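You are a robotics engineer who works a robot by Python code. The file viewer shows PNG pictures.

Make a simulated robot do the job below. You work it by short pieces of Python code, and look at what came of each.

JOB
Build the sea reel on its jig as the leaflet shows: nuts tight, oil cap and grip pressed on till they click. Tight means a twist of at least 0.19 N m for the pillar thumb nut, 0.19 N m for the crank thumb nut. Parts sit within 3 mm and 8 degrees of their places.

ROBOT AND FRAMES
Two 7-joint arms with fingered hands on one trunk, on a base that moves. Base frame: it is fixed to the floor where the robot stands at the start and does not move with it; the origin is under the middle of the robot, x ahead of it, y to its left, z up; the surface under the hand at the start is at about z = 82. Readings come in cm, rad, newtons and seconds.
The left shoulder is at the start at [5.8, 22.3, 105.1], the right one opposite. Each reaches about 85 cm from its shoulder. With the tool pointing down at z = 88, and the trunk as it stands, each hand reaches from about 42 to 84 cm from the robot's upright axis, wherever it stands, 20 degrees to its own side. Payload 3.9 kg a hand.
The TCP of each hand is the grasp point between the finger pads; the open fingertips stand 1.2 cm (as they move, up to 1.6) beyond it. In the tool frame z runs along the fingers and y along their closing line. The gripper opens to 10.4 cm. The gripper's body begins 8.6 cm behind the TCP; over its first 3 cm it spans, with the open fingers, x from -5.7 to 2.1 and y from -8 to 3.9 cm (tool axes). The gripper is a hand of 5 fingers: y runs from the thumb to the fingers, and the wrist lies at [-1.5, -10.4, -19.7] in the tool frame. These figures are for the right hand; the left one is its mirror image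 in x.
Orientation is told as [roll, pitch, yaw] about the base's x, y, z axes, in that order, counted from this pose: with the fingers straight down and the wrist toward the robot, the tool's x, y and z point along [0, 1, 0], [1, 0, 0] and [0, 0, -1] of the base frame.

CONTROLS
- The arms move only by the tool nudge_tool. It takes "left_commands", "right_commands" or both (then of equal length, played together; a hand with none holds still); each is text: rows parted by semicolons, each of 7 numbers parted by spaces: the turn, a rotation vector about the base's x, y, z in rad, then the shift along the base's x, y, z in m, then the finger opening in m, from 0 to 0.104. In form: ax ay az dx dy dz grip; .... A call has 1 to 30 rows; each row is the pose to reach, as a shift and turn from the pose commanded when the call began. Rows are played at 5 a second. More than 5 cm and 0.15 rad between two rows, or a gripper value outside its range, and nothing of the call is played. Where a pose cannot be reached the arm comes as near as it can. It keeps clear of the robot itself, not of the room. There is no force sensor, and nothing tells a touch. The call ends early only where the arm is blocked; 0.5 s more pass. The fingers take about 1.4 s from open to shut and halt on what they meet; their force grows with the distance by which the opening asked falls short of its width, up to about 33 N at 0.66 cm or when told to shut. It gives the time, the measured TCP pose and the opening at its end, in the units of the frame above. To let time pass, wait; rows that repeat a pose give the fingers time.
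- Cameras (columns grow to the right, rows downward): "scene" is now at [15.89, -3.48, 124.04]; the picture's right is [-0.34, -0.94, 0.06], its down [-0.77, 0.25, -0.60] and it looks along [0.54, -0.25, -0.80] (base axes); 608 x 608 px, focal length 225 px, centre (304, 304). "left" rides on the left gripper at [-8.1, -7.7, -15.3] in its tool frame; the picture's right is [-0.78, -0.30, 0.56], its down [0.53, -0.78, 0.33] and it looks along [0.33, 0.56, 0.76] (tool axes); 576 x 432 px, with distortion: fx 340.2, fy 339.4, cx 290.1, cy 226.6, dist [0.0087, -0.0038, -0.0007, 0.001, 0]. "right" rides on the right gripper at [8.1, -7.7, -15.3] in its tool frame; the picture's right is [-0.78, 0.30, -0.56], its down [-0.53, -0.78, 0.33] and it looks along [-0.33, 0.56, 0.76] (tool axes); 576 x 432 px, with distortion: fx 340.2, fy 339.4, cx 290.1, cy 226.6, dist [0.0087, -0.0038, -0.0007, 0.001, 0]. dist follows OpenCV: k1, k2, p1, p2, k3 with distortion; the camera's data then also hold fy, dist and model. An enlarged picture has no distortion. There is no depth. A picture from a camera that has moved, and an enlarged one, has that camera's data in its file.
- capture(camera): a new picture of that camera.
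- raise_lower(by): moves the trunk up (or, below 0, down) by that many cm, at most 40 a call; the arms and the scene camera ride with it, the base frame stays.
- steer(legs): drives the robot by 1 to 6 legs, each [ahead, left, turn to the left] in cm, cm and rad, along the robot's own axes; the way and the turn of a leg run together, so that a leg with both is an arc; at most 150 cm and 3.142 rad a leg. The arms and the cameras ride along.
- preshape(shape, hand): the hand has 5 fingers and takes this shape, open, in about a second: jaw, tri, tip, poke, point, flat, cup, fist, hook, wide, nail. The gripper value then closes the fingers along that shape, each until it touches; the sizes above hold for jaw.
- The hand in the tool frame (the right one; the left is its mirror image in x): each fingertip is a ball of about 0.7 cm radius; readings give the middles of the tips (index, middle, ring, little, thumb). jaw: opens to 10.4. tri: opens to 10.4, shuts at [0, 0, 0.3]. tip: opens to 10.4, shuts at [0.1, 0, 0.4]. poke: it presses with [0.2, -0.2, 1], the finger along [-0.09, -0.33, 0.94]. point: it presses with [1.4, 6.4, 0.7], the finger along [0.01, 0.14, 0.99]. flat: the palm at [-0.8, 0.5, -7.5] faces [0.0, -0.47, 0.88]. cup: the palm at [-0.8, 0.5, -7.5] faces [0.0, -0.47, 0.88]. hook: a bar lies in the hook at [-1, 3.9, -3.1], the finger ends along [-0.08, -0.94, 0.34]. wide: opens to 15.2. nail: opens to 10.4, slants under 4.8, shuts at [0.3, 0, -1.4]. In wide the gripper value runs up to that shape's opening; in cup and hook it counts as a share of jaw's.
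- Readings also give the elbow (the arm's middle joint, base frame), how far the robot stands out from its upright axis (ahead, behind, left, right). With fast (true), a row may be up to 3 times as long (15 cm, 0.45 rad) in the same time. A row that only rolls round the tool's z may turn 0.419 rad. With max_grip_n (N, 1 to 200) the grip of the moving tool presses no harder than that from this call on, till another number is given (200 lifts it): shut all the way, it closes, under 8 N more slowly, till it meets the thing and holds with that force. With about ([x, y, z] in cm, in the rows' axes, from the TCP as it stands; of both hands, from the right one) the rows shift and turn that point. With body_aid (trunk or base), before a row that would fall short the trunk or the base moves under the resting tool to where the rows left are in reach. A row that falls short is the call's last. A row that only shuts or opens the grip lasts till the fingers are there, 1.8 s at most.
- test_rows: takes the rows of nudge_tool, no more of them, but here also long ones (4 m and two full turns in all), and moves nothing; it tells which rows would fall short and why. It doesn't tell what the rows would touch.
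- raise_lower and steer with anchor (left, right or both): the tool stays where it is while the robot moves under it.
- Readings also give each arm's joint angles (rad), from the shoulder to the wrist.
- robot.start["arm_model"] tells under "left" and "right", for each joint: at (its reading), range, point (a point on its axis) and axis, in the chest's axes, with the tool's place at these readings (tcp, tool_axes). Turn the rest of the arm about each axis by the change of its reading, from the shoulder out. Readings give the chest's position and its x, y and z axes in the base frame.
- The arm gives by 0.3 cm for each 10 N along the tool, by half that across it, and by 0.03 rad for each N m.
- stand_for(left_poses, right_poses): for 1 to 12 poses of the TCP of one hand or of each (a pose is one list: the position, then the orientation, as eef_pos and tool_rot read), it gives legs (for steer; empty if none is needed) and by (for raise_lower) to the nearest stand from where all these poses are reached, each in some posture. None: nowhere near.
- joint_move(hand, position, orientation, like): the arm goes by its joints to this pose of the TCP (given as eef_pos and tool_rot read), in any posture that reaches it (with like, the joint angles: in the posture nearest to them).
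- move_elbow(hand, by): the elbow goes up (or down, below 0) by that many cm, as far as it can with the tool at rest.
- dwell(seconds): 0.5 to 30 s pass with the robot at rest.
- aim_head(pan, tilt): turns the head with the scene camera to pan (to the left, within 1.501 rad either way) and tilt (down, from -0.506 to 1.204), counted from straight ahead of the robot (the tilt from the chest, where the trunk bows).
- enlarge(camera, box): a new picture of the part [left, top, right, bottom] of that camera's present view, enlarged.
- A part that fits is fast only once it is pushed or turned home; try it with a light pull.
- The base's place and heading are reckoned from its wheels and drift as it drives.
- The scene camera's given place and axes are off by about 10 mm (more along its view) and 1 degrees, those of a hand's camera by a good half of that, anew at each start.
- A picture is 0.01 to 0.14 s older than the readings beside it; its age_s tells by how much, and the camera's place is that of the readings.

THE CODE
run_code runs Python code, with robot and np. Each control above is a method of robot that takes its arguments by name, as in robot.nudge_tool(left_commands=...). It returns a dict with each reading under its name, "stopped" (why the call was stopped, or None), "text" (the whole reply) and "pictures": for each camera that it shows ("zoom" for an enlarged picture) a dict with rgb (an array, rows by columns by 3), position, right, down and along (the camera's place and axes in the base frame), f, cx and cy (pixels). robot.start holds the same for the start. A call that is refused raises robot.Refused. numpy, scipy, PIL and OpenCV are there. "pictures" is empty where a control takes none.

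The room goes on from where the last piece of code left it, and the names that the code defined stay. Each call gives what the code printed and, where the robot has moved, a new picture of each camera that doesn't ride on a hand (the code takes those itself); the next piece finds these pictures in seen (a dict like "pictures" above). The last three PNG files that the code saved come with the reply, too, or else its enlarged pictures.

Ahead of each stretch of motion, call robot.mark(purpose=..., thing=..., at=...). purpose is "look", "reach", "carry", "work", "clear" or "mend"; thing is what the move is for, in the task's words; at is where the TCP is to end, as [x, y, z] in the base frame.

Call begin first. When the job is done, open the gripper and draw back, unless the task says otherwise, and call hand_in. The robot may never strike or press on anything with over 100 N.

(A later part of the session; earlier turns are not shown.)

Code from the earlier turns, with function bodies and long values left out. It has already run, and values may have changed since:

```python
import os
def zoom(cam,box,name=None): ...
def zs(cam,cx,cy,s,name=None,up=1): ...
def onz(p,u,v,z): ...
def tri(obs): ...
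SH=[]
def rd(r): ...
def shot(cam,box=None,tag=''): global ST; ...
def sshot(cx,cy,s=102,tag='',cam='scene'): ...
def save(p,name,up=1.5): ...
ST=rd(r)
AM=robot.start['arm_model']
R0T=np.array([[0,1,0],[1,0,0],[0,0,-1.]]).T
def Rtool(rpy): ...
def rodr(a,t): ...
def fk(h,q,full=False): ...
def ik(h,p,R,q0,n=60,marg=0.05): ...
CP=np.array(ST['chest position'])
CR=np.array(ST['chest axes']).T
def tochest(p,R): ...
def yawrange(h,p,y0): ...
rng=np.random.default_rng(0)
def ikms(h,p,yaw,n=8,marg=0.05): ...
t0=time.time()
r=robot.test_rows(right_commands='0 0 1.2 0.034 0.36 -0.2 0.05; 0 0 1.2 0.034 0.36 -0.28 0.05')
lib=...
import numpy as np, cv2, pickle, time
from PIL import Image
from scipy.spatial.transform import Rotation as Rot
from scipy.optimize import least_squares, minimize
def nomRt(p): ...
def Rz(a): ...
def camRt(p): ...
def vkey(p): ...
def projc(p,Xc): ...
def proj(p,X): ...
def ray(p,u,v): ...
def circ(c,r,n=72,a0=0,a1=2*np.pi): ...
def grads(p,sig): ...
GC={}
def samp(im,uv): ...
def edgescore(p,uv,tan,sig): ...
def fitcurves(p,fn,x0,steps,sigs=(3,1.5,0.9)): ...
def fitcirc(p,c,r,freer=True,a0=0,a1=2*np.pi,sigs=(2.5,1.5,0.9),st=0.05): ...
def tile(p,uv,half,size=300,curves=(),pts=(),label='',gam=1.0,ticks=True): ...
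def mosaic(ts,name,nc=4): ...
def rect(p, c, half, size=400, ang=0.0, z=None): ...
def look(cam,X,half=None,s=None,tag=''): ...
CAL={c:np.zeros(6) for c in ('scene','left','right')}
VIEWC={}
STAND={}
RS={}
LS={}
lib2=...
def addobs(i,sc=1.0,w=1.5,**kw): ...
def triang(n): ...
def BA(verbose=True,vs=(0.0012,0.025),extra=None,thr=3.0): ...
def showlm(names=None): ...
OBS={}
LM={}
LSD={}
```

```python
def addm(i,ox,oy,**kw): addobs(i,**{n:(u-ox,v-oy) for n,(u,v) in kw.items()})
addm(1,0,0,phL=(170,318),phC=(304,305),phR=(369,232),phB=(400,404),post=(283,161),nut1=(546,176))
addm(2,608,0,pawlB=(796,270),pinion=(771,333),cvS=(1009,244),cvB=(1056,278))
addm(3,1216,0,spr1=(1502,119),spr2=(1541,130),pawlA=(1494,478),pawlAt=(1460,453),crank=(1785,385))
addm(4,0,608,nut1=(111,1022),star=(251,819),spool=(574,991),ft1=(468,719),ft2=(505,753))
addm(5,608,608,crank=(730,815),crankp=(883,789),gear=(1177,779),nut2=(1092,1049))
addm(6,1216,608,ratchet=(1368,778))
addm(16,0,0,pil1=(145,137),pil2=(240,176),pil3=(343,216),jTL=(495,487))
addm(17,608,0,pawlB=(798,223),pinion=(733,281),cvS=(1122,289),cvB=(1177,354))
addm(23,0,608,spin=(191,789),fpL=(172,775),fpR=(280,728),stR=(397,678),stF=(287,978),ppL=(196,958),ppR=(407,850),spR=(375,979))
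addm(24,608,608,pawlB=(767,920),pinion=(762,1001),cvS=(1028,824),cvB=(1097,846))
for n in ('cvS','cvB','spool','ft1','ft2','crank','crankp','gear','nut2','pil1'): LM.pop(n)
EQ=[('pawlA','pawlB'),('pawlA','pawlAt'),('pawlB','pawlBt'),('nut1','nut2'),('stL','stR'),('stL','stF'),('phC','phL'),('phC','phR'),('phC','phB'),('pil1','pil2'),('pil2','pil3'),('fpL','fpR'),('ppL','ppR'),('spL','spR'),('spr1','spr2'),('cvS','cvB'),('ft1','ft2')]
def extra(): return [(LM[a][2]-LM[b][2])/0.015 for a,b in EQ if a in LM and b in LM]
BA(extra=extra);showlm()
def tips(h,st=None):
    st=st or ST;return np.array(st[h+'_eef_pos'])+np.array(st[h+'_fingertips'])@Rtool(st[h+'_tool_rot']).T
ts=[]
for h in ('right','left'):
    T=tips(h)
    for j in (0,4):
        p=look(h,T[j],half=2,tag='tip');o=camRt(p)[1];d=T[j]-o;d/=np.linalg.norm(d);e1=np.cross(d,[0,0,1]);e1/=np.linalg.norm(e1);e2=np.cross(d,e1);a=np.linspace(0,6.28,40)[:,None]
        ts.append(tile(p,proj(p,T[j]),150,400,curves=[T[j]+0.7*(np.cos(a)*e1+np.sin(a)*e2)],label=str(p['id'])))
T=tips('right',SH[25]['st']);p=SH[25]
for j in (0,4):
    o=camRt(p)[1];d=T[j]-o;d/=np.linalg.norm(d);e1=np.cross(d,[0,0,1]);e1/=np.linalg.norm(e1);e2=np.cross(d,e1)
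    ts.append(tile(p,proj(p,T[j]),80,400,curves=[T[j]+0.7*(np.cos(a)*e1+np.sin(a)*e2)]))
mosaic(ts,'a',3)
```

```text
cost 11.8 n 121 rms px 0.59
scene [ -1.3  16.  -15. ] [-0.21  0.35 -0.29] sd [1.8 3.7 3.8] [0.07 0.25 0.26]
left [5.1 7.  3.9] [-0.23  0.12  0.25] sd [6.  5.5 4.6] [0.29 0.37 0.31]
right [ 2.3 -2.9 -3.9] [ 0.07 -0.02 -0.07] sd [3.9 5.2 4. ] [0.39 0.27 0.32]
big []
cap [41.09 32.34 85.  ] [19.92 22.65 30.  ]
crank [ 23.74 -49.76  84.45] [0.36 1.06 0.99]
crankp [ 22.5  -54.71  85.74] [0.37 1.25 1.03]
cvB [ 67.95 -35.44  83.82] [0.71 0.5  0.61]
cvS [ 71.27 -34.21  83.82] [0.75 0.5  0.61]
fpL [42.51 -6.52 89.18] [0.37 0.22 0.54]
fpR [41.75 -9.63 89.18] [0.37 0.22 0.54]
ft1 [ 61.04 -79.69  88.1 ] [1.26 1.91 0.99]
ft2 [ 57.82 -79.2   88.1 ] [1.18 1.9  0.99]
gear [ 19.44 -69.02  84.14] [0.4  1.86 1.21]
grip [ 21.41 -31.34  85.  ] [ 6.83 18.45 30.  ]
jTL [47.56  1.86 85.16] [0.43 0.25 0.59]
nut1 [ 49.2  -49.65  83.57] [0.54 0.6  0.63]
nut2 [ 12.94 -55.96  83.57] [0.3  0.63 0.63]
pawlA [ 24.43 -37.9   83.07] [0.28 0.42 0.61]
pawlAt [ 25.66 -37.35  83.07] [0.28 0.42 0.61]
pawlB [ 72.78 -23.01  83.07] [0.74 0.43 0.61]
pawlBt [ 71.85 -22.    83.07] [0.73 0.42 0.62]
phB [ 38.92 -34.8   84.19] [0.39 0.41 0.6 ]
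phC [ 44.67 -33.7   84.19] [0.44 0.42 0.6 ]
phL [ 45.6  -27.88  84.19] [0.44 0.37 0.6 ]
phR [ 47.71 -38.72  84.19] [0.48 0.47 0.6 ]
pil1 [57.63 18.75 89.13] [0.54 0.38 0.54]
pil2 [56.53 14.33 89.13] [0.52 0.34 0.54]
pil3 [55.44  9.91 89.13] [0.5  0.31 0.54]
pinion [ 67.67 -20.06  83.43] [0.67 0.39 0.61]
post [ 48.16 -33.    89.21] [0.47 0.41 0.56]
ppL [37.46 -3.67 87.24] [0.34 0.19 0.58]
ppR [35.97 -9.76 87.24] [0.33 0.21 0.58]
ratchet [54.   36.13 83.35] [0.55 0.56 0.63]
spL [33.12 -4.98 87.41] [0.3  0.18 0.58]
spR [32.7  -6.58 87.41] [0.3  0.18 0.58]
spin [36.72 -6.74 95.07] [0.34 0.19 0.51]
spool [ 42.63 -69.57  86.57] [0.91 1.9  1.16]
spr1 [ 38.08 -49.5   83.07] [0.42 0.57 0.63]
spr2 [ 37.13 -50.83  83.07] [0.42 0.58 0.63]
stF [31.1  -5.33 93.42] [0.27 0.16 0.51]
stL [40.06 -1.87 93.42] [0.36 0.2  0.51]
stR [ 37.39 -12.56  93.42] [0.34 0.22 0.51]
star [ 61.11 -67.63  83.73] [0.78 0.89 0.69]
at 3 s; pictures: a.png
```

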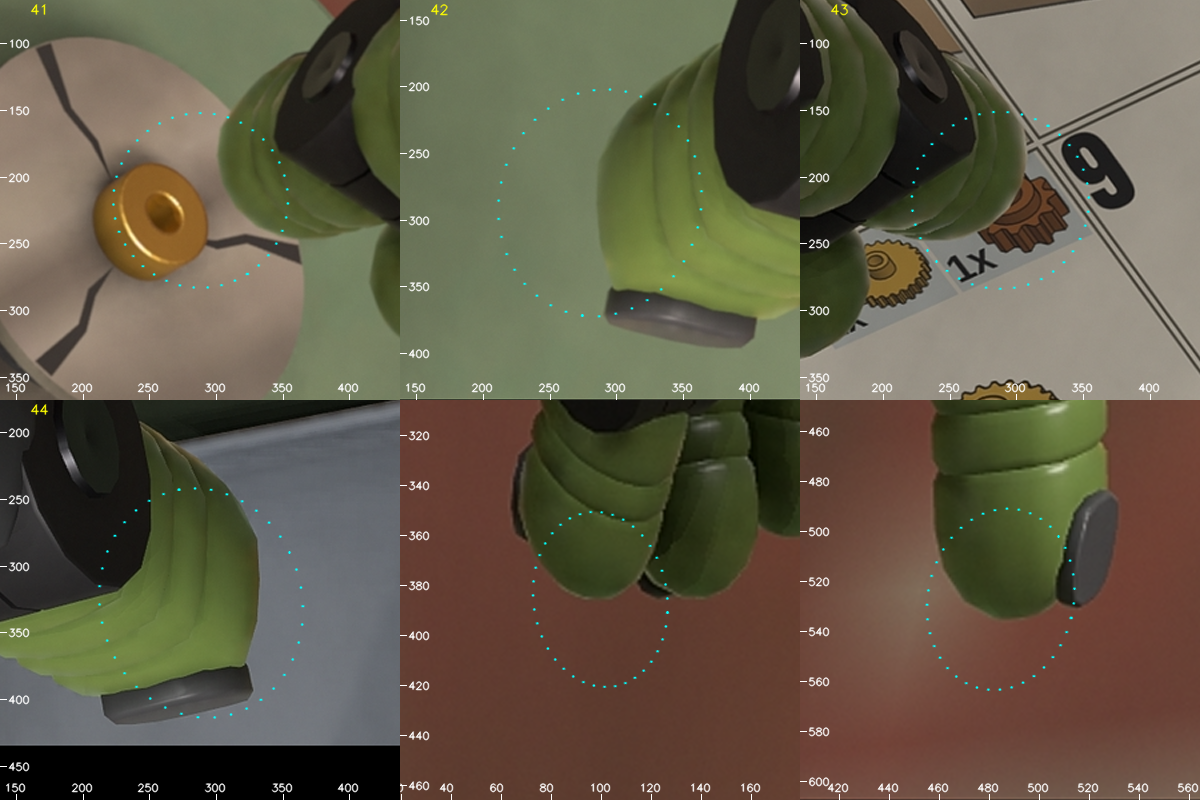

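```python
LM.pop('cap',None);LM.pop('grip',None);OBS.pop((15,'cap'),None);OBS.pop((22,'grip'),None)
JC=LM['spin'][:2].copy();d=LM['stL']-LM['stR'];JA=np.arctan2(d[1],d[0])-np.pi/2
def toJ(X): X=np.array(X,float);return (X-np.r_[JC,0])@Rz(JA)
def frJ(X): return np.array(X,float)@Rz(JA).T+np.r_[JC,0]
print(JC,JA)
for n in ('stL','stR','stF','fpL','fpR','ppL','ppR','spL','spR','spin'):print(n,toJ(LM[n]))
ts=[]
for i in (9,14,23):
    p=SH[i];x,s=fitcurves(p,lambda x:[circ([JC[0],JC[1],x[0]],x[1],150)],[86.3,6.45],[0.1,0.05]);print(i,x,s)
    ts.append(tile(p,(304,304),304,600,curves=[circ([JC[0],JC[1],x[0]],x[1],100)]+[circ([*LM[n][:2],x[0]],0.25,12) for n in ('stL','stR','stF','ppL','ppR','spin','fpL')]))
mosaic(ts[:2],'a')
print([f for f in sorted(os.listdir('.'))][:60])
```

```text
[36.725 -6.739] -0.2439881831280628
stL [ 2.056  5.533 93.418]
stR [ 2.056 -5.486 93.419]
stF [-5.795  0.005 93.418]
fpL [ 5.559  1.605 89.175]
fpR [ 5.576 -1.591 89.175]
ppL [-0.029  3.153 87.242]
ppR [-0.002 -3.113 87.242]
spL [-3.918  0.836 87.405]
spR [-3.942 -0.815 87.405]
spin [ 0.     0.    95.075]
9 [86.129  6.693] 6.7518394554711065
14 [86.132  6.692] 6.773905967320155
23 [86.183  6.693] 6.5434756399513345
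['.link', '.mark', '.new', '.shown', 'a.png', 'b.png', 'c.png', 'lib.py', 'lib2.py', 'now.json', 'pics', 'printed.txt']
at 3 s; pictures: a.png
```

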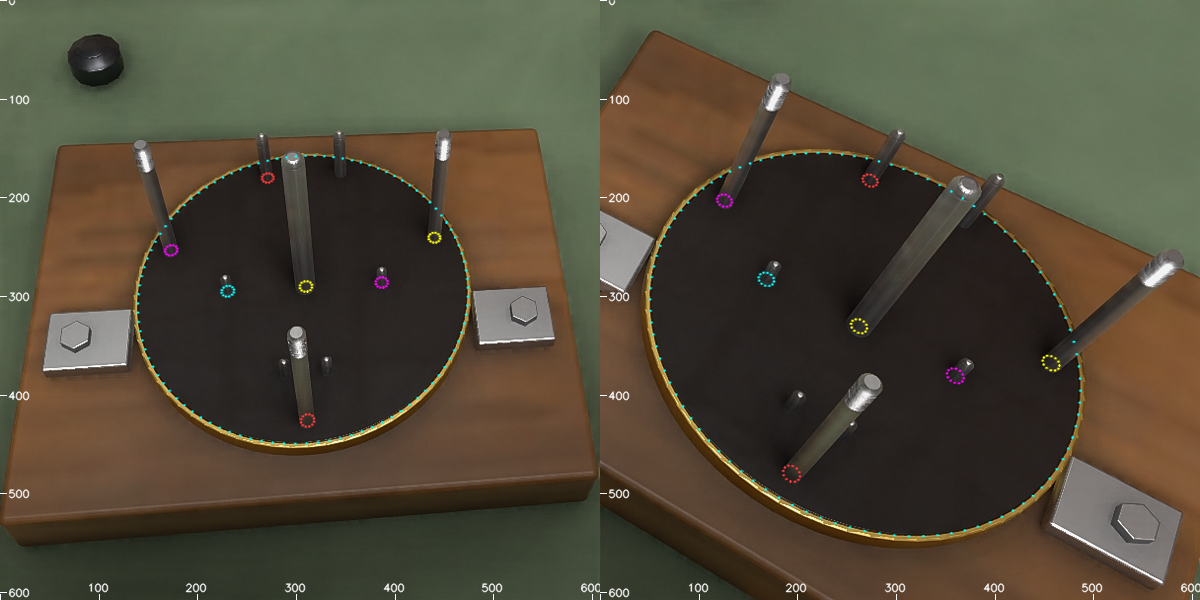

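```python
PZ=86.15
JP=dict(stL=(2.02,5.51,7.27),stR=(2.02,-5.51,7.27),stF=(-5.83,0,7.27),fpL=(5.57,1.6,3.02),fpR=(5.57,-1.6,3.02),ppL=(0,3.13,1.08),ppR=(0,-3.13,1.08),spL=(-3.93,0.825,1.25),spR=(-3.93,-0.825,1.25),spin=(0,0,8.92))
def dlt(tops,bases):
    X=[JP[n] for n in tops]+[(*JP[n][:2],0) for n in bases];U=list(tops.values())+list(bases.values());A=[];b=[]
    for x,(u,v) in zip(X,U):
        x=np.array(x,float);A+=[np.r_[x,1,0,0,0,0,-u*x],np.r_[0,0,0,0,x,1,-v*x]];b+=[u,v]
    m=np.linalg.lstsq(np.array(A),np.array(b),rcond=None)[0];P=np.r_[m,1].reshape(3,4)
    e=[(P@np.r_[x,1])[:2]/(P@np.r_[x,1])[2]-u for x,u in zip(X,U)];print('rms',np.sqrt(np.mean(np.square(e))));return P
def back(P,u,v,z):
    H=np.c_[P[:,0],P[:,1],P[:,2]*z+P[:,3]];x=np.linalg.solve(H,[u,v,1]);return x[:2]/x[2]
P2=dlt(dict(stL=(271,292),spin=(440,360),fpL=(483,385),fpR=(597,425),stR=(666,428),spR=(507,680)),dict(stL=(338,507),spin=(517,615),fpR=(620,509),stR=(722,632),stF=(469,740),spR=(513,707)))
for z in np.arange(3.4,4.7,0.2): print(round(z,1),back(P2,368,453,z),back(P2,417,472,z),back(P2,590,526,z),back(P2,549,509,z))
P3=dlt(dict(spin=(467,350),fpL=(502,372),fpR=(603,408),stR=(665,412),stF=(427,514),spR=(507,641)),dict(fpL=(517,451),fpR=(618,486),stR=(704,601),stF=(471,698),spR=(511,668)))
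print(back(P3,611,592,0.8),back(P3,574,578,0.8))
p=SH[39];src=np.float32([[242,221],[466,103],[576,300],[352,390]])
p=look('left',[63.5,-3,85],half=4.2);save(p,'a',2);print(p['id'])
```

```text
rms 1.4605365125022673
3.4 [1.066 3.64 ] [0.959 2.256] [ 1.092 -2.627] [ 1.227 -1.413]
3.6 [0.864 3.544] [0.757 2.16 ] [ 0.89  -2.723] [ 1.024 -1.509]
3.8 [0.662 3.448] [0.554 2.064] [ 0.687 -2.82 ] [ 0.822 -1.606]
4.0 [0.459 3.351] [0.352 1.967] [ 0.485 -2.917] [ 0.619 -1.703]
4.2 [0.257 3.255] [0.149 1.871] [ 0.282 -3.013] [ 0.417 -1.799]
4.4 [0.054 3.159] [-0.053  1.775] [ 0.08 -3.11] [ 0.214 -1.896]
4.6 [-0.148  3.063] [-0.256  1.678] [-0.123 -3.207] [ 0.012 -1.992]
rms 1.1680253630022492
[ 0.16  -3.093] [ 0.21  -1.856]
45
at 3 s; pictures: a.png
```

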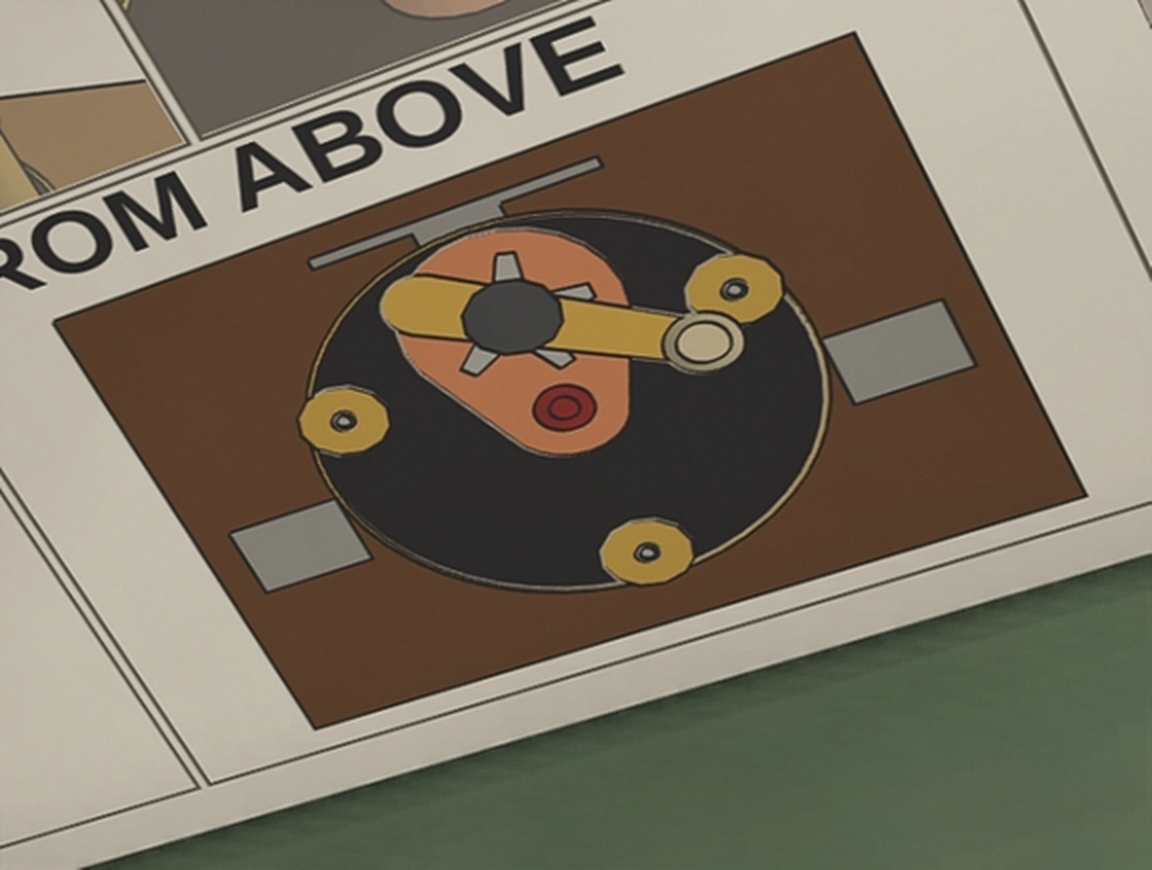

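```python
robot.mark(purpose='reach',thing='pawl',at=[24.4,-37.9,84])
r=robot.preshape(shape='tip',hand='right');ST=rd(r);print(ST['right_fingertips'],ST['right_finger_gap'],ST['time_s'])
pa=sshot(330,85,170,'hand');save(pa,'a');pb=shot('right');save(pb,'b')
```

```text
[[-0.05, 5.81, 0.21], [-0.92, -0.28, -4.15], [-2.59, -0.78, -4.97], [-3.6, -1.06, -5.57], [0.04, -5.84, 0.21]] 9.73 4.2
at 5 s; pictures: scene, a.png, b.png
```

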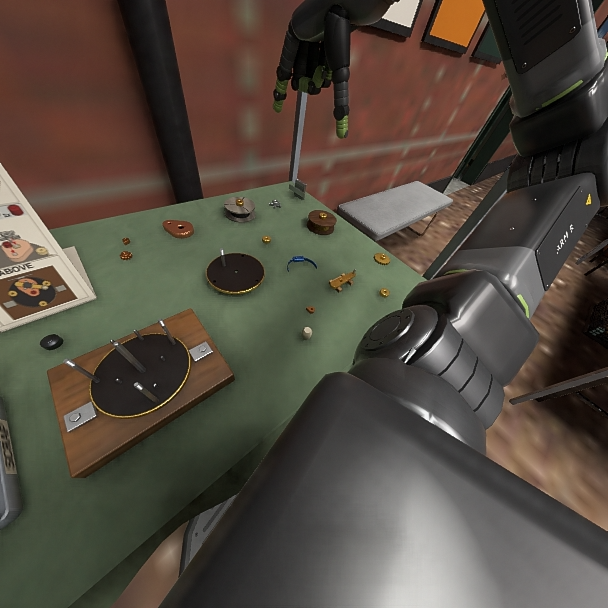

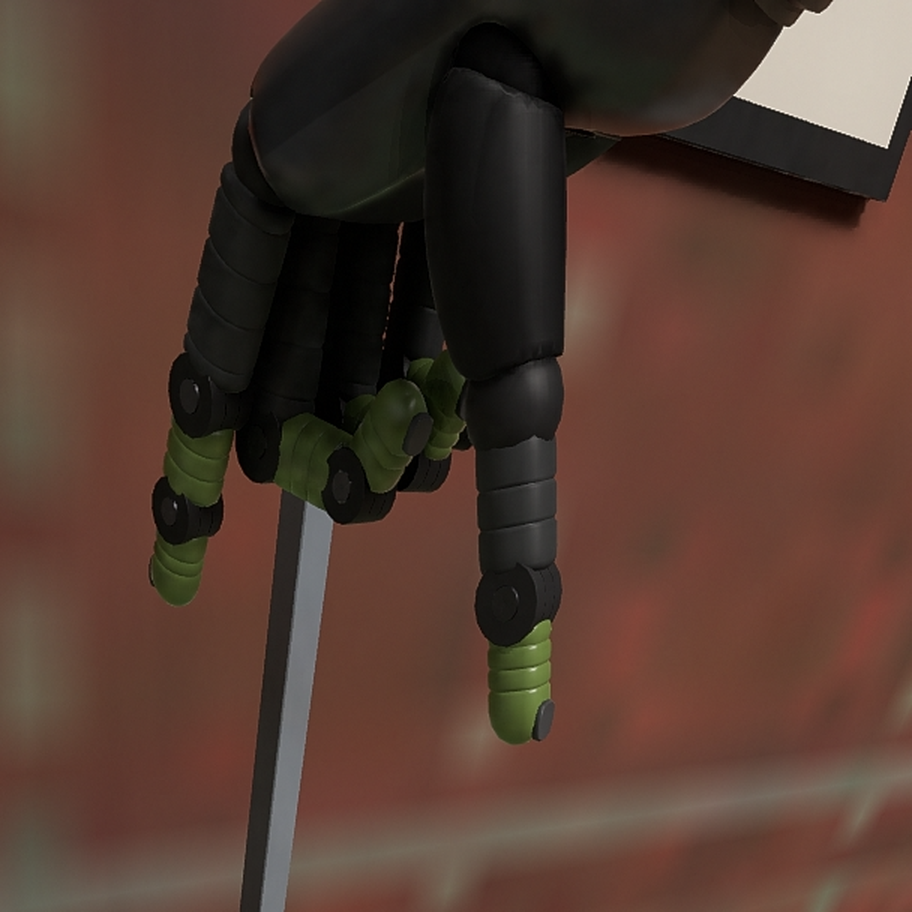

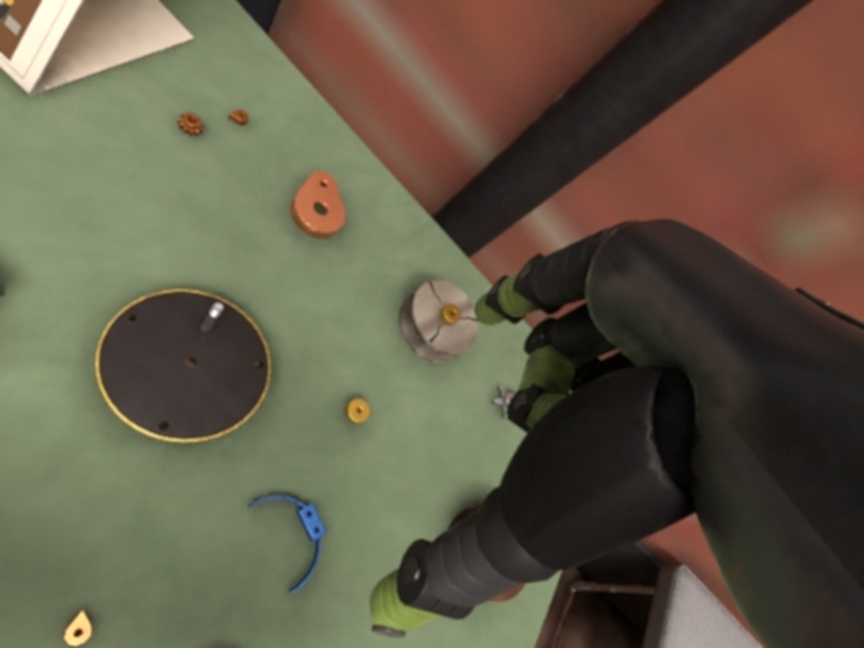

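```python
def ball(p,X,r=0.7,n=30):
    o=camRt(p)[1];d=np.array(X)-o;d/=np.linalg.norm(d);e1=np.cross(d,[0,0,1]);e1/=np.linalg.norm(e1);e2=np.cross(d,e1);a=np.linspace(0,6.28,n)[:,None]
    return np.array(X)+r*(np.cos(a)*e1+np.sin(a)*e2)
T=tips('right')
pc=sshot(316,95,102,'hand');pd=sshot(360,260,170,'hand','right');pe=sshot(290,370,170,'hand','right')
save(tile(pc,(304,304),304,912,curves=[ball(pc,t) for t in T],gam=0.6),'a',1)
mosaic([tile(p,(288,217),288,720,curves=[ball(p,t) for t in T],gam=0.6) for p in (pd,pe)],'b');print(pc['id'],pd['id'],pe['id'])
```

```text
48 49 50
at 7 s; pictures: a.png, b.png
```

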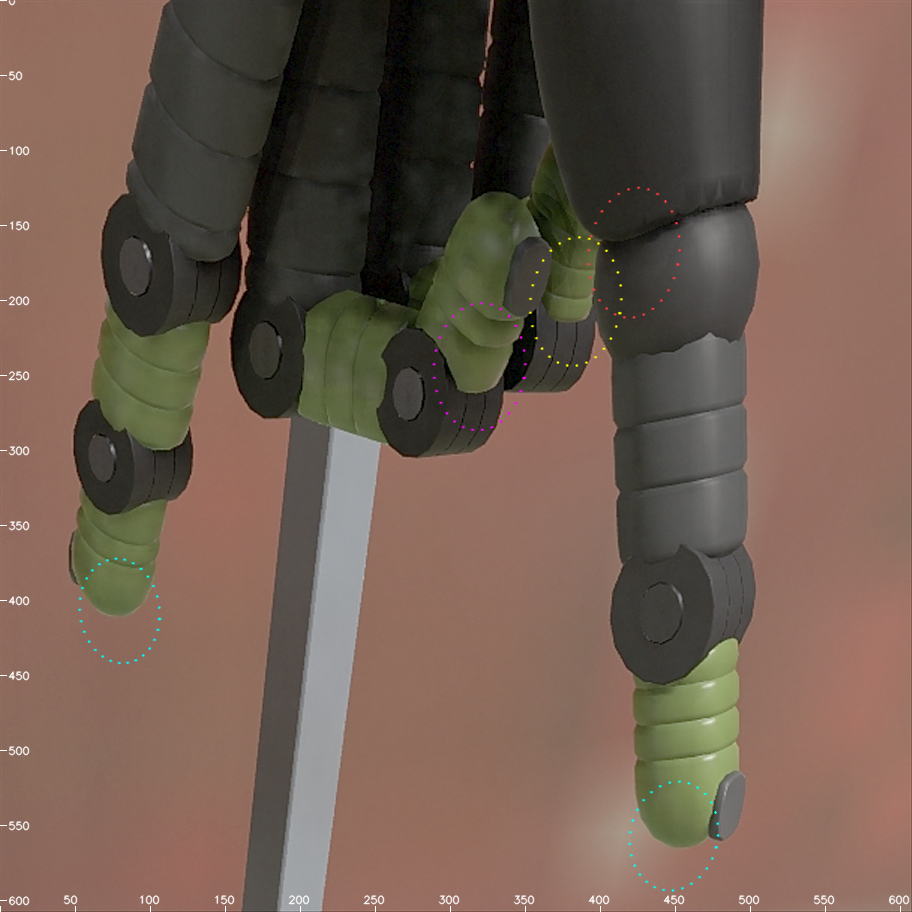

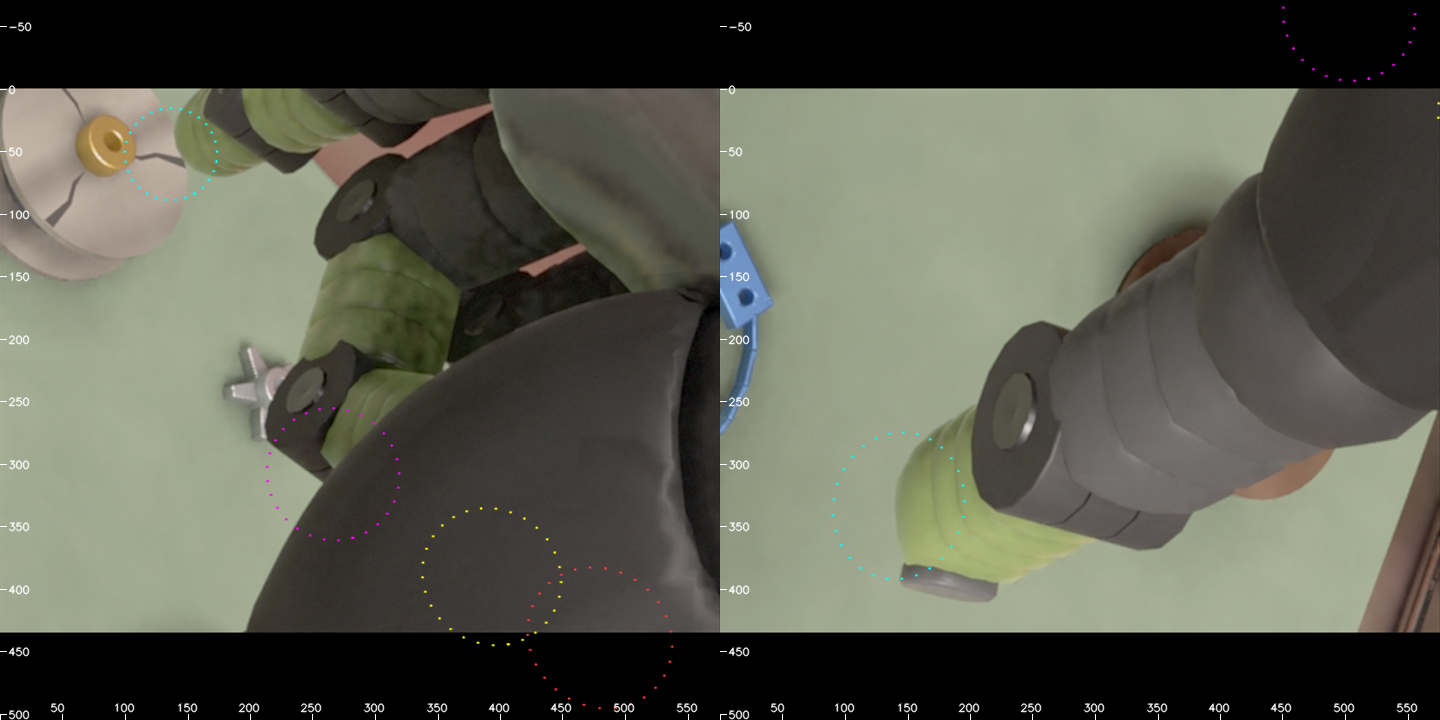

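```python
r=robot.capture(camera='right');print(r['text'],r['taken'])
r=robot.test_rows(right_commands='0 0 0 0 0 0 0.104');print(r['text'])
print(tips('right'))
```

```text
taken 
every row is in reach
right fingertips at the last pose, as now bent (base frame): [[41.3, -42.4, 115.0], [35.1, -43.3, 119.9], [34.8, -44.9, 120.7], [34.6, -46.0, 121.3], [29.5, -42.4, 115.0]]
[[ 41.429 -42.505 114.862]
 [ 35.352 -43.378 119.239]
 [ 34.852 -45.049 120.057]
 [ 34.573 -46.06  120.656]
 [ 29.779 -42.404 114.898]]
at 9 s; pictures: scene
```

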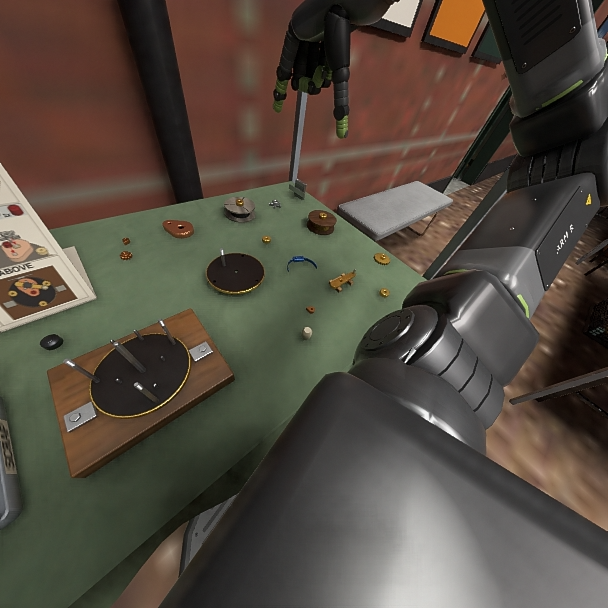

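```python
FIX=[]  # (shot id, 3D point in reported frame, u, v, sigma px)
Tn=np.array([[41.3,-42.4,115.0],[35.1,-43.3,119.9],[29.5,-42.4,115.0]])
FIX+=[(48,Tn[0],80,378,4),(48,Tn[1],328,165,6),(48,Tn[2],458,524,4)]
FIX+=[(41,tips('right',SH[41]['st'])[0],367,183,8),(42,tips('right',SH[42]['st'])[4],362,280,10),(43,tips('left',SH[43]['st'])[0],243,184,8),(44,tips('left',SH[44]['st'])[4],255,305,10)]
def fixres():
    r=[]
    for i,X,u,v,s in FIX:
        S=STAND.get(SH[i].get('stand',0));Y=X if S is None else Rz(S[2])@X+np.r_[S[:2],0]
        r+=list((proj(SH[i],Y)-[u,v])/s)
    return r
def extra(): return [(LM[a][2]-LM[b][2])/0.015 for a,b in EQ if a in LM and b in LM]+fixres()
BA(extra=extra);showlm(['pawlA','pawlB','spin','stL','stR','stF','ratchet','nut1','phC','jTL']);print(np.round(fixres(),1))
```

```text
cost 18.8 n 119 rms px 0.61
scene [ -1.9  16.3 -13.9] [-0.2   0.77  0.09] sd [1.7 1.4 1.2] [0.04 0.09 0.06]
left [-0.2 10.9  7.7] [0.1  0.38 0.61] sd [4.2 3.4 2.7] [0.1  0.11 0.09]
right [ 1.7 -3.7 -2.9] [-0.64  0.25  0.17] sd [2.4 4.3 2.2] [0.11 0.09 0.1 ]
big []
pawlA [ 24.15 -37.48  82.97] [0.09 0.13 0.2 ]
pawlB [ 71.92 -22.81  82.97] [0.28 0.11 0.2 ]
spin [36.4  -6.71 94.76] [0.17 0.06 0.19]
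stL [39.71 -1.89 93.12] [0.17 0.06 0.18]
stR [ 37.05 -12.48  93.12] [0.16 0.08 0.18]
stF [30.83 -5.31 93.12] [0.12 0.05 0.18]
ratchet [53.51 35.72 83.21] [0.24 0.25 0.26]
nut1 [ 48.6  -49.1   83.47] [0.19 0.21 0.23]
phC [ 44.14 -33.35  84.08] [0.15 0.12 0.19]
jTL [47.11  1.8  84.96] [0.17 0.07 0.2 ]
[-0.6 -1.3  0.6  0.9  0.7  0.4 -1.1  0.8  0.3 -1.2  0.3 -0.5 -0.2  0.2]
at 9 s; pictures: none, as the robot has not moved
```

```python
def totool(h,X,st=None):
    st=st or ST;return (np.array(X)-np.array(st[h+'_eef_pos']))@Rtool(st[h+'_tool_rot'])
def frtool(h,X,st=None):
    st=st or ST;return np.array(X,float)@Rtool(st[h+'_tool_rot']).T+np.array(st[h+'_eef_pos'])
for n,o in dict(iPIP=[(48,91,177),(47,358,177.3)],iDIP=[(48,68,305),(47,330.7,197.3)],tIP=[(48,442,409),(50,236,257)],mPIP=[(48,177,233),(49,285.6,89)],mDIP=[(48,272,261),(49,244,240)]).items():
    X,e=tri([(SH[i],u,v) for i,u,v in o]);print(n,totool('right',X),e)
def handmodel(gap,shape='tip'):
    g=gap/2+0.7
    C=[((0.1,g,0.35),(0.35,g+1.0,-1.6),0.75),((0.35,g+1.0,-1.6),(0.7,g+2.1,-3.8),0.85),((0.7,g+2.1,-3.8),(1.2,3.0,-8.3),0.95),
       ((0.05,-g,0.35),(0.1,-g-1.1,-2.1),0.8),((0.1,-g-1.1,-2.1),(0.2,-g-2.0,-5.3),0.9),((0.2,-g-2.0,-5.3),(0.3,-3.8,-9.5),1.4)]
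    for x,dz,dy in ((-0.95,0,0),(-2.7,-0.7,-0.3),(-4.4,-1.5,-0.6)):
        P=[(x,2.8+dy,-8.3+dz*.5),(x,2.9+dy,-3.7+dz),(x,0.5+dy,-3.2+dz),(x*.9,-0.5+dy,-4.8+dz)]
        C+=[(P[k],P[k+1],0.85) for k in range(3)]
    for x in (1.2,-0.4,-2,-3.5,-4.6): C.append(((x,2.6,-7.8-0.1*abs(x)),(x,-4.5,-11.5),1.2))
    pts=[];rs=[]
    for a,b,r in C:
        for t in np.linspace(0,1,9):pts.append(np.array(a)*(1-t)+np.array(b)*t);rs.append(r)
    return np.array(pts),np.array(rs)
PINR=dict(stL=.3,stR=.3,stF=.3,fpL=.2,fpR=.2,spin=.4)
def clearance(h,tcpJ,RJ,model,obst=None):
    P,rs=model;P=P*[1 if h=='right' else -1,1,1];W=P@RJ.T+tcpJ;best=(9,None)
    for n,r in (obst or PINR).items():
        x,y,z=JP[n];d=np.hypot(np.maximum(np.hypot(W[:,0]-x,W[:,1]-y)-r,0),np.maximum(W[:,2]-z,0))-rs
        if d.min()<best[0]:best=(d.min(),n)
    m=np.r_[[False]*4,[True]*23,[False]*4,[True]*(len(P)-31)];zz=np.where(np.hypot(W[:,0],W[:,1])<11,0,-0.8)
    d=(W[:,2]-rs-zz)[m].min()
    if d<best[0]:best=(d,'plate')
    return best
def Rlean(yaw,lean): return Rz(yaw)@Rot.from_rotvec([lean,0,0]).as_matrix()@R0T
M=handmodel(1.8)
for pin in ('ppR','ppL'):
    print(pin,'right hand; lean>0 leans the hand to its right (little finger side)')
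    for psi in (-150,-60,-45,-30,-15,0,15,30,45,120,135,150,165,180,195):
        row=[]
        for lean in (-60,-50,-40,-30,-20,-10,0,15,30):
            R=Rlean(np.radians(psi),np.radians(lean));tcp=np.array([*JP[pin][:2],0.75])-R@[0.07,0,0.35]
            c=min(clearance('right',tcp+[0,0,dz],R,M) for dz in (0,1,2));row.append('%5.1f%-5s'%c)
        print(psi,''.join(row))
```

```text
iPIP [ 0.895  5.022 -3.737] [0.13, 0.13]
iDIP [ 0.762  5.366 -1.27 ] [0.12, 0.12]
tIP [ 0.964 -5.401 -1.943] [0.05, 0.05]
mPIP [-0.359  3.236 -3.067] [0.03, 0.03]
mDIP [-0.206  0.336 -3.167] [0.02, 0.02]
ppR right hand; lean>0 leans the hand to its right (little finger side)
-150  -0.8stR   -0.8stR   -0.7stR    0.1stR   -0.1spin  -0.8spin  -0.5spin  -0.2stF   -0.6stF  
-60  -0.8spin  -0.9spin  -0.9spin  -0.9spin  -0.9spin  -0.8stR   -0.8stR   -0.3stR    0.2stR  
-45  -0.8spin  -0.8stL   -0.6spin  -0.6stR   -0.5stR   -0.8stR   -0.5stR   -0.8stR   -0.5stR  
-30  -0.7stL   -0.9stL   -0.2spin  -0.2stR   -0.8stR   -0.4stR   -0.8stR   -0.8stR   -0.8stR  
-15  -1.2stL   -0.8spin  -0.7spin  -0.2stR   -0.5stR   -0.8stR   -0.4stR   -0.8stR   -0.3stR  
0  -0.9stL   -0.8spin  -0.5spin  -0.3spin  -0.7stR   -0.7stR   -0.8stR   -0.8stR   -0.7stR  
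15  -0.8spin  -0.5stF   -0.5stF   -0.5spin  -0.7stR   -0.6spin  -0.8stR   -0.3stR   -0.8stR  
30  -1.4stF   -1.4stF   -1.4stF   -0.7spin  -1.1spin  -1.0spin  -0.8stR   -0.4stR   -0.8stR  
45  -0.8spin  -0.8spin  -0.8spin  -1.1spin  -1.2spin  -1.1spin  -0.7stR   -0.4stR   -0.8stR  
120   0.4plate  0.4stR    0.4stR   -0.6spin  -0.7spin  -0.8spin  -1.0spin  -1.0spin  -0.6spin 
135   0.1stR    0.1stR    0.0stR   -0.1spin  -0.8spin  -0.8spin  -1.2stR   -1.1spin  -0.6spin 
150  -0.4stR   -0.5stR   -0.6stR   -0.9stR   -0.9stR   -1.0stR   -0.8spin  -1.1spin  -1.2stL  
165  -0.8stR   -0.9stR   -0.9stR   -0.8stR   -0.6spin  -0.8spin  -0.8spin  -0.7spin  -1.1stL  
180  -0.5stR   -0.4stR   -0.3stR   -0.1stR   -0.6spin  -0.8spin  -0.8spin  -0.6spin  -0.8spin 
195  -0.4stR   -0.6stR   -0.3stR    0.2stR   -0.4spin  -0.8spin  -0.7spin  -0.4spin  -0.8spin 
ppL right hand; lean>0 leans the hand to its right (little finger side)
-150  -0.8spin  -0.8spin  -0.3spin  -0.7spin  -1.1spin  -1.0spin  -0.3stL   -1.0stL   -0.9stL  
-60  -0.7fpL   -0.8stL   -0.5stL   -0.6spin  -0.7spin  -0.8spin  -1.0spin  -1.0spin  -0.8stF  
-45  -0.8stL   -0.8stL   -0.6stL   -0.1spin  -0.8spin  -0.8spin  -1.0spin  -1.1spin  -0.6spin 
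-30  -0.8stL   -0.5stL   -0.1stL    0.3spin  -0.8spin  -0.5spin  -0.8spin  -1.1spin  -0.9spin 
-15  -0.8stL   -0.5stL    0.1stL    0.3stL   -0.6spin  -0.8spin  -0.8spin  -0.7spin  -0.8spin 
0  -0.8stL   -0.8stL   -0.5stL   -0.3stL   -0.6spin  -0.8spin  -0.8spin  -0.6spin  -1.2stR  
15  -0.8stL   -0.8stL   -0.8stL   -0.8stL   -0.5stL   -0.8spin  -0.7spin  -0.4spin  -1.2stR  
30  -0.4stL   -0.4stL   -0.8stL   -0.8stL   -0.8stL   -0.8stL   -0.8stL   -0.1spin  -0.5fpR  
45   0.2stL    0.1stL   -0.3stL   -0.6stL   -0.8stL   -0.8stL   -0.8stL   -0.6stL   -0.4fpL  
120  -0.8spin  -1.0stF   -1.0stF   -0.9spin  -0.9spin  -0.8spin  -0.8stL   -0.3stL   -0.8stL  
135  -1.2stF   -1.2stF   -1.2stF   -0.4spin  -0.5stL   -0.7stL   -0.8stL   -0.5stL   -0.8stL  
150  -0.9stF   -0.9stF   -0.9stF   -0.5stF   -0.4stL   -0.8stL   -0.7stL   -0.3stL   -0.8stL  
165  -1.3stR   -1.3stR   -0.7spin  -0.0spin  -0.2spin  -0.5stL   -0.5stL   -0.1stL   -0.1stL  
180  -1.2stR   -1.2stR   -0.5spin  -0.3spin  -0.4spin  -0.4spin   0.1stL    0.1stL   -0.1stL  
195  -1.2stR   -0.6stR   -0.3spin  -0.5spin  -0.7spin  -0.6spin   0.5stL   -0.6stL   -0.8stL
at 9 s; pictures: none, as the robot has not moved
```

```python
lib3=r'''
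def P_(p,yaw,lean=0.0,g=None,pitch=0.0): return np.array([p[0],p[1],p[2],yaw,lean,pitch,np.nan if g is None else g],float)   # cm, deg, deg, deg, cm
def Rof(w): return Rz(np.radians(w[3]))@Rot.from_rotvec([0,np.radians(w[5]),0]).as_matrix()@Rot.from_rotvec([np.radians(w[4]),0,0]).as_matrix()@R0T
def meas(h,st=None):
    st=st or ST;r=np.degrees(st[h+'_tool_rot']);y=r[2]+360*np.round((CMD[h][3]-r[2])/360)
    return np.array([*st[h+'_eef_pos'],y,r[0],r[1],st[h+'_finger_gap']])
def rowtext(h,W,w0=None):
    w0=CMD[h] if w0 is None else w0;R0=Rof(w0);out=[];prev=np.zeros(3)
    for w in W:
        rv=Rot.from_matrix(Rof(w)@R0.T).as_rotvec();n=np.linalg.norm(rv)
        if n>1e-6:
            alt=rv*(1-2*np.pi/n)
            if np.linalg.norm(alt-prev)<np.linalg.norm(rv-prev):rv=alt
        prev=rv;out.append(' '.join('%.5f'%v for v in np.r_[rv,(w[:3]-w0[:3])/100,max(w[6],0)/100]))
    return '; '.join(out)
def fillg(h,ws):
    out=[];g=CMD[h][6]
    for w in ws:
        w=np.array(w,float)
        if np.isnan(w[6]):w[6]=g
        g=w[6];out.append(w)
    return out
def dense(h,ws,v=4.0,om=0.135,blend=0.0,ease=True,w0=None,vend=None):
    pts=[CMD[h].copy() if w0 is None else w0]+fillg(h,ws)
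    def cost(a,b): return max(np.linalg.norm(a[:3]-b[:3])/v,np.linalg.norm(Rot.from_matrix(Rof(a)@Rof(b).T).as_rotvec())/om,abs(a[3]-b[3])/57.3/om,abs(a[6]-b[6])/1.6,1e-4)
    F=[pts[0]]
    for i in range(1,len(pts)):
        a,b=pts[i-1],pts[i]
        if i<len(pts)-1 and blend>0:
            c=pts[i+1];la=np.linalg.norm((b-a)[:3]);lc=np.linalg.norm((c-b)[:3])
            s=b+(a-b)*min(0.5,blend/max(la,1e-6));e=b+(c-b)*min(0.5,blend/max(lc,1e-6));a0=F[-1]
            F+=[a0+(s-a0)*t for t in np.linspace(0,1,9)[1:]]+[(1-t)**2*s+2*t*(1-t)*b+t*t*e for t in np.linspace(0,1,9)[1:]]
        else:
            a0=F[-1];F+=[a0+(b-a0)*t for t in np.linspace(0,1,9)[1:]]
    F=np.array(F);S=np.r_[0,np.cumsum([cost(F[i],F[i+1]) for i in range(len(F)-1)])];L=S[-1]
    if ease and L>1.5:
        n=int(np.ceil(L+1.0));wt=np.ones(n);wt[0]=0.6;wt[-1]=0.4
    else: n=max(1,int(np.ceil(L-1e-6)));wt=np.ones(n)
    s=np.cumsum(wt)/wt.sum()*L
    return [np.array([np.interp(x,S,F[:,k]) for k in range(7)]) for x in s]
def trial(h,ws,show=True):
    W=dense(h,ws,v=4,om=0.135,ease=False)
    if len(W)>30:
        f=len(W)/28;W=dense(h,ws,v=4*f,om=0.135*f,ease=False)[:30]
    r=robot.test_rows(**{h+'_commands':rowtext(h,W)});t=r['text'].split('\n'+h+' fingertips')[0]
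    if show:print(t, '' if t.startswith('every') else '(of %d)'%len(W))
    return t.startswith('every'),t,W
'''
open('lib3.py','w').write(lib3);exec(lib3)
CMD={'left':np.array([52.04,-0.68,115.1,0,0,0,10.4]),'right':np.array([35.63,-42.44,115.1,0,0,0,10.4])}
JC=LM['spin'][:2].copy();d=LM['stL']-LM['stR'];JA=np.arctan2(d[1],d[0])-np.pi/2;PZ=LM['spin'][2]-8.92;print(JC,JA,PZ)
A=LM['pawlA'];B=LM['pawlB'];pR=frJ([0,-3.13,PZ+1]);pL=frJ([0,3.13,PZ+1]);U=np.array([0,0,1.])
for off in ([0,0,0],[0,0,10],[0,0,20],[0,10,15]):
    o=np.array(off);print(off)
    trial('right',[P_(A-o+12*U,139,-30),P_(A-o,139,-30)])
    trial('right',[P_(A-o+12*U,139,-30),P_(pR-o+10*U,191,-30),P_(pR-o,191,-30)])
    trial('right',[P_(B-o+8*U,54),P_(B-o,54)])
    trial('right',[P_(np.array([50,-25,98])-o,100),P_(pL-o+10*U,178),P_(pL-o,178)])
```

```text
[36.397 -6.711] -0.2454339079089054 85.84338578139831
[0, 0, 0]
every row is in reach 
every row is in reach 
right hand would fall short: row 12, 13, 14 (row 12: joint 1, 2 at its end (1 is at the shoulder); short by 3.8 cm and 0.07 rad; another posture of the arm reaches the last pose; with body_aid the robot looks for a place from which the rows are in reach) (of 14)
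right hand would fall short: row 21, 22, 23, 24, 25, 26 (row 21: joint 1, 2 at its end (1 is at the shoulder); short by 2.5 cm and 0.14 rad; another posture of the arm reaches the last pose; with body_aid the robot looks for a place from which the rows are in reach) (of 26)
[0, 0, 10]
every row is in reach 
every row is in reach 
right hand would fall short: row 13, 14, 15, 16 (row 13: joint 1, 2 at its end (1 is at the shoulder); short by 1.5 cm and 0.035 rad; another posture of the arm reaches the last pose; with body_aid the robot looks for a place from which the rows are in reach) (of 16)
right hand would fall short: row 21, 22, 23, 24, 25, 26 (row 21: joint 1, 2 at its end (1 is at the shoulder); short by 2.3 cm and 0.122 rad; another posture of the arm reaches the last pose; with body_aid the robot looks for a place from which the rows are in reach) (of 26)
[0, 0, 20]
every row is in reach 
every row is in reach 
right hand would fall short: row 14, 15, 16, 17, 18 (row 14: joint 1, 2 at its end (1 is at the shoulder); short by 1.7 cm and 0.017 rad; the last pose is in reach with the trunk moved by -10.0 cm; with body_aid the robot looks for a place from which the rows are in reach) (of 18)
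right hand would fall short: row 19, 20, 21, 22, 23, 24, 25, 26 (row 19: joint 1, 2 at its end (1 is at the shoulder); short by 0.9 cm and 0.052 rad; another posture of the arm reaches the last pose; with body_aid the robot looks for a place from which the rows are in reach) (of 26)
[0, 10, 15]
every row is in reach 
every row is in reach 
right hand would fall short: row 13, 14, 15, 16 (row 13: joint 1, 5 at its end (1 is at the shoulder); short by 3.1 cm and 0.052 rad; the last pose is in reach with the trunk moved by -15.0 cm; with body_aid the robot looks for a place from which the rows are in reach) (of 16)
right hand would fall short: row 24, 25, 26 (row 24: joint 1, 2 at its end (1 is at the shoulder); short by 2.0 cm and 0.052 rad; another posture of the arm reaches the last pose; with body_aid the robot looks for a place from which the rows are in reach) (of 26)
at 13 s; pictures: scene
```

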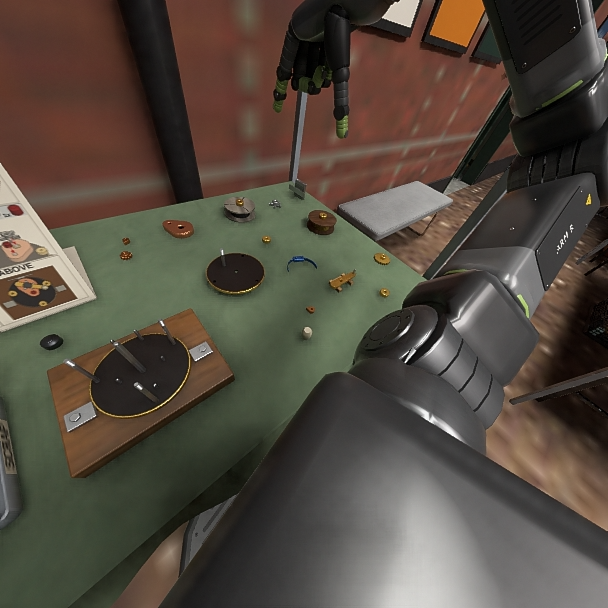

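```python
def sols(h,w,n=40,off=(0,0,0),ez=97):
    pc,Rc=tochest(w[:3]-np.array(off),Rof(w));out=[];rg=AM[h]['rg']
    for k in range(n):
        q,ok=ik(h,pc,Rc,rng.uniform(rg[:,0],rg[:,1])*0.85,40,0.02)
        if ok:
            e=CP+CR@fk(h,q,True)[2][3]+np.array(off)
            if e[2]>ez: out.append((min((q-rg[:,0]).min(),(rg[:,1]-q).min()),q,e))
    return out
def best(h,w,n=60,off=(0,0,0),label=''):
    S=sols(h,w,n,off);G={}
    for m,q,e in S:
        k=('A' if q[1]>np.pi/2 else 'B')+('+' if q[5]>0 else '-')
        if k not in G or m>G[k][0]:G[k]=(m,q,e)
    print(label,w[:5].round(0))
    for k in sorted(G):print('    ',k,round(G[k][0],2),G[k][1].round(2),G[k][2].round(0))
t0=time.time()
for l,w in dict(A=P_(A,139,-30),ppR=P_(pR,191,-30),B=P_(B,54),ppL=P_(pL,178),spring_place=P_(frJ([-3.9,0,87]),76),spring_pick=P_([37.2,-49.6,83],-125),spool=P_([42.3,-69,86],-20),jigtop=P_([*JC,93],45),jigtop2=P_([*JC,93],150),jigtop3=P_([*JC,93],-30)).items(): best('right',w,label=l)
print(time.time()-t0)
```

```text
A [ 24. -37.  83. 139. -30.]
     A+ 0.43 [ 1.8   1.92 -1.76  2.08 -0.85  1.57  0.66] [ -4. -54. 104.]
     A- 0.29 [ 0.98  1.95 -1.18  2.08  2.47 -1.36 -2.71] [ -1. -53. 113.]
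     B+ 0.28 [-0.87  1.15  1.06  2.08 -0.95  1.73  0.78] [ -4. -53.  98.]
     B- 0.19 [ 1.95  0.02  1.87  2.08 -2.15 -1.82  1.65] [ 38. -25. 112.]
ppR [ 36. -10.  87. 191. -30.]
     A+ 0.02 [-0.96  2.55  0.96  1.81 -0.46  1.39  0.42] [ 32. -39. 116.]
     A- 0.02 [-0.96  2.55  0.96  1.81  2.68 -1.39 -2.72] [ 32. -39. 116.]
     B+ 0.36 [ 1.69  0.71 -1.52  1.81 -0.8   1.65  0.77] [ 32. -42. 104.]
     B- 0.34 [ 1.98  0.68 -1.91  1.81  2.52 -1.49 -2.56] [ 32. -41. 111.]
B [ 72. -23.  83.  54.   0.]
     B+ 0.47 [ 1.7   0.4  -1.57  0.5  -1.06  1.12  2.17] [ 37. -33. 104.]
     B- 0.47 [ 1.47  0.25 -0.35  0.51  0.95 -1.41 -0.99] [ 37. -30.  98.]
ppL [ 37.  -4.  87. 178.   0.]
     B+ 0.51 [ 2.08  0.27 -1.98  1.62 -0.63  1.5   1.15] [ 36. -29. 115.]
     B- 0.31 [ 2.12  0.25 -2.02  1.62  2.55 -1.47 -2.03] [ 36. -29. 116.]
spring_place [33. -6. 87. 76.  0.]
     A+ 0.02 [-1.13  2.27  1.34  2.41 -1.62  0.8  -2.88] [ 28. -46. 111.]
     A- 0.11 [-0.66  2.45  0.82  2.41  1.64 -0.39  0.25] [ 26. -42. 122.]
     B- 0.11 [ 1.78  0.88 -1.55  2.41  1.48 -0.96  0.24] [ 28. -46. 106.]
spring_pick [  37.  -50.   83. -125.    0.]
     A+ 0.4 [-0.47  2.12  0.24  1.88 -1.54  1.6  -0.42] [ 18. -50. 118.]
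     A- 0.28 [-0.55  2.01  0.4   1.88  1.52 -1.73  2.72] [ 17. -52. 115.]
     B+ 0.1 [ 2.33  1.28 -2.36  1.88 -1.75  1.91 -0.44] [ 16. -53. 110.]
     B- 0.09 [ 2.32  1.28 -2.34  1.88  1.39 -1.91  2.7 ] [ 16. -53. 110.]
spool [ 42. -69.  86. -20.   0.]
     A+ 0.39 [-0.04  2.11 -0.61  1.35 -0.37  0.41  2.61] [ 11. -51. 120.]
     A- 0.71 [ 0.38  1.86 -0.6   1.35  1.98 -0.64 -0.06] [  6. -54. 114.]
     B+ 0.75 [2.05 0.42 1.81 1.35 1.88 1.21 1.58] [ 34. -38. 114.]
     B- 0.8 [-0.36  1.38  0.77  1.35  1.36 -1.12 -0.  ] [  5. -55. 100.]
jigtop [36. -7. 93. 45.  0.]
     A+ 0.02 [-0.37  2.55  0.77  2.41 -1.65  0.5  -2.13] [ 21. -40. 128.]
     A- 0.1 [-0.52  2.44  0.95  2.41  1.46 -0.67  0.98] [ 23. -42. 124.]
     B+ 0.1 [ 2.12  0.84 -1.65  2.41 -1.75  1.08 -2.24] [ 28. -45. 114.]
     B- 0.1 [ 1.61  0.77 -1.11  2.41  1.31 -1.45  0.82] [ 30. -44. 103.]
jigtop2 [ 36.  -7.  93. 150.   0.]
     B+ 0.64 [ 2.19  0.53 -1.92  1.78 -0.55  1.36  1.55] [ 32. -37. 117.]
     B- 0.31 [ 1.67  0.53 -1.24  1.78  2.21 -1.7  -1.24] [ 35. -37. 104.]
jigtop3 [ 36.  -7.  93. -30.   0.]
     B+ 0.21 [ 2.71  0.18 -2.1   2.3  -1.42  1.26 -0.76] [ 25. -26. 132.]
     B- 0.21 [ 2.28  0.33 -1.74  2.3   1.55 -1.74  2.41] [ 33. -31. 121.]
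8.6742262840271
at 13 s; pictures: none, as the robot has not moved
```

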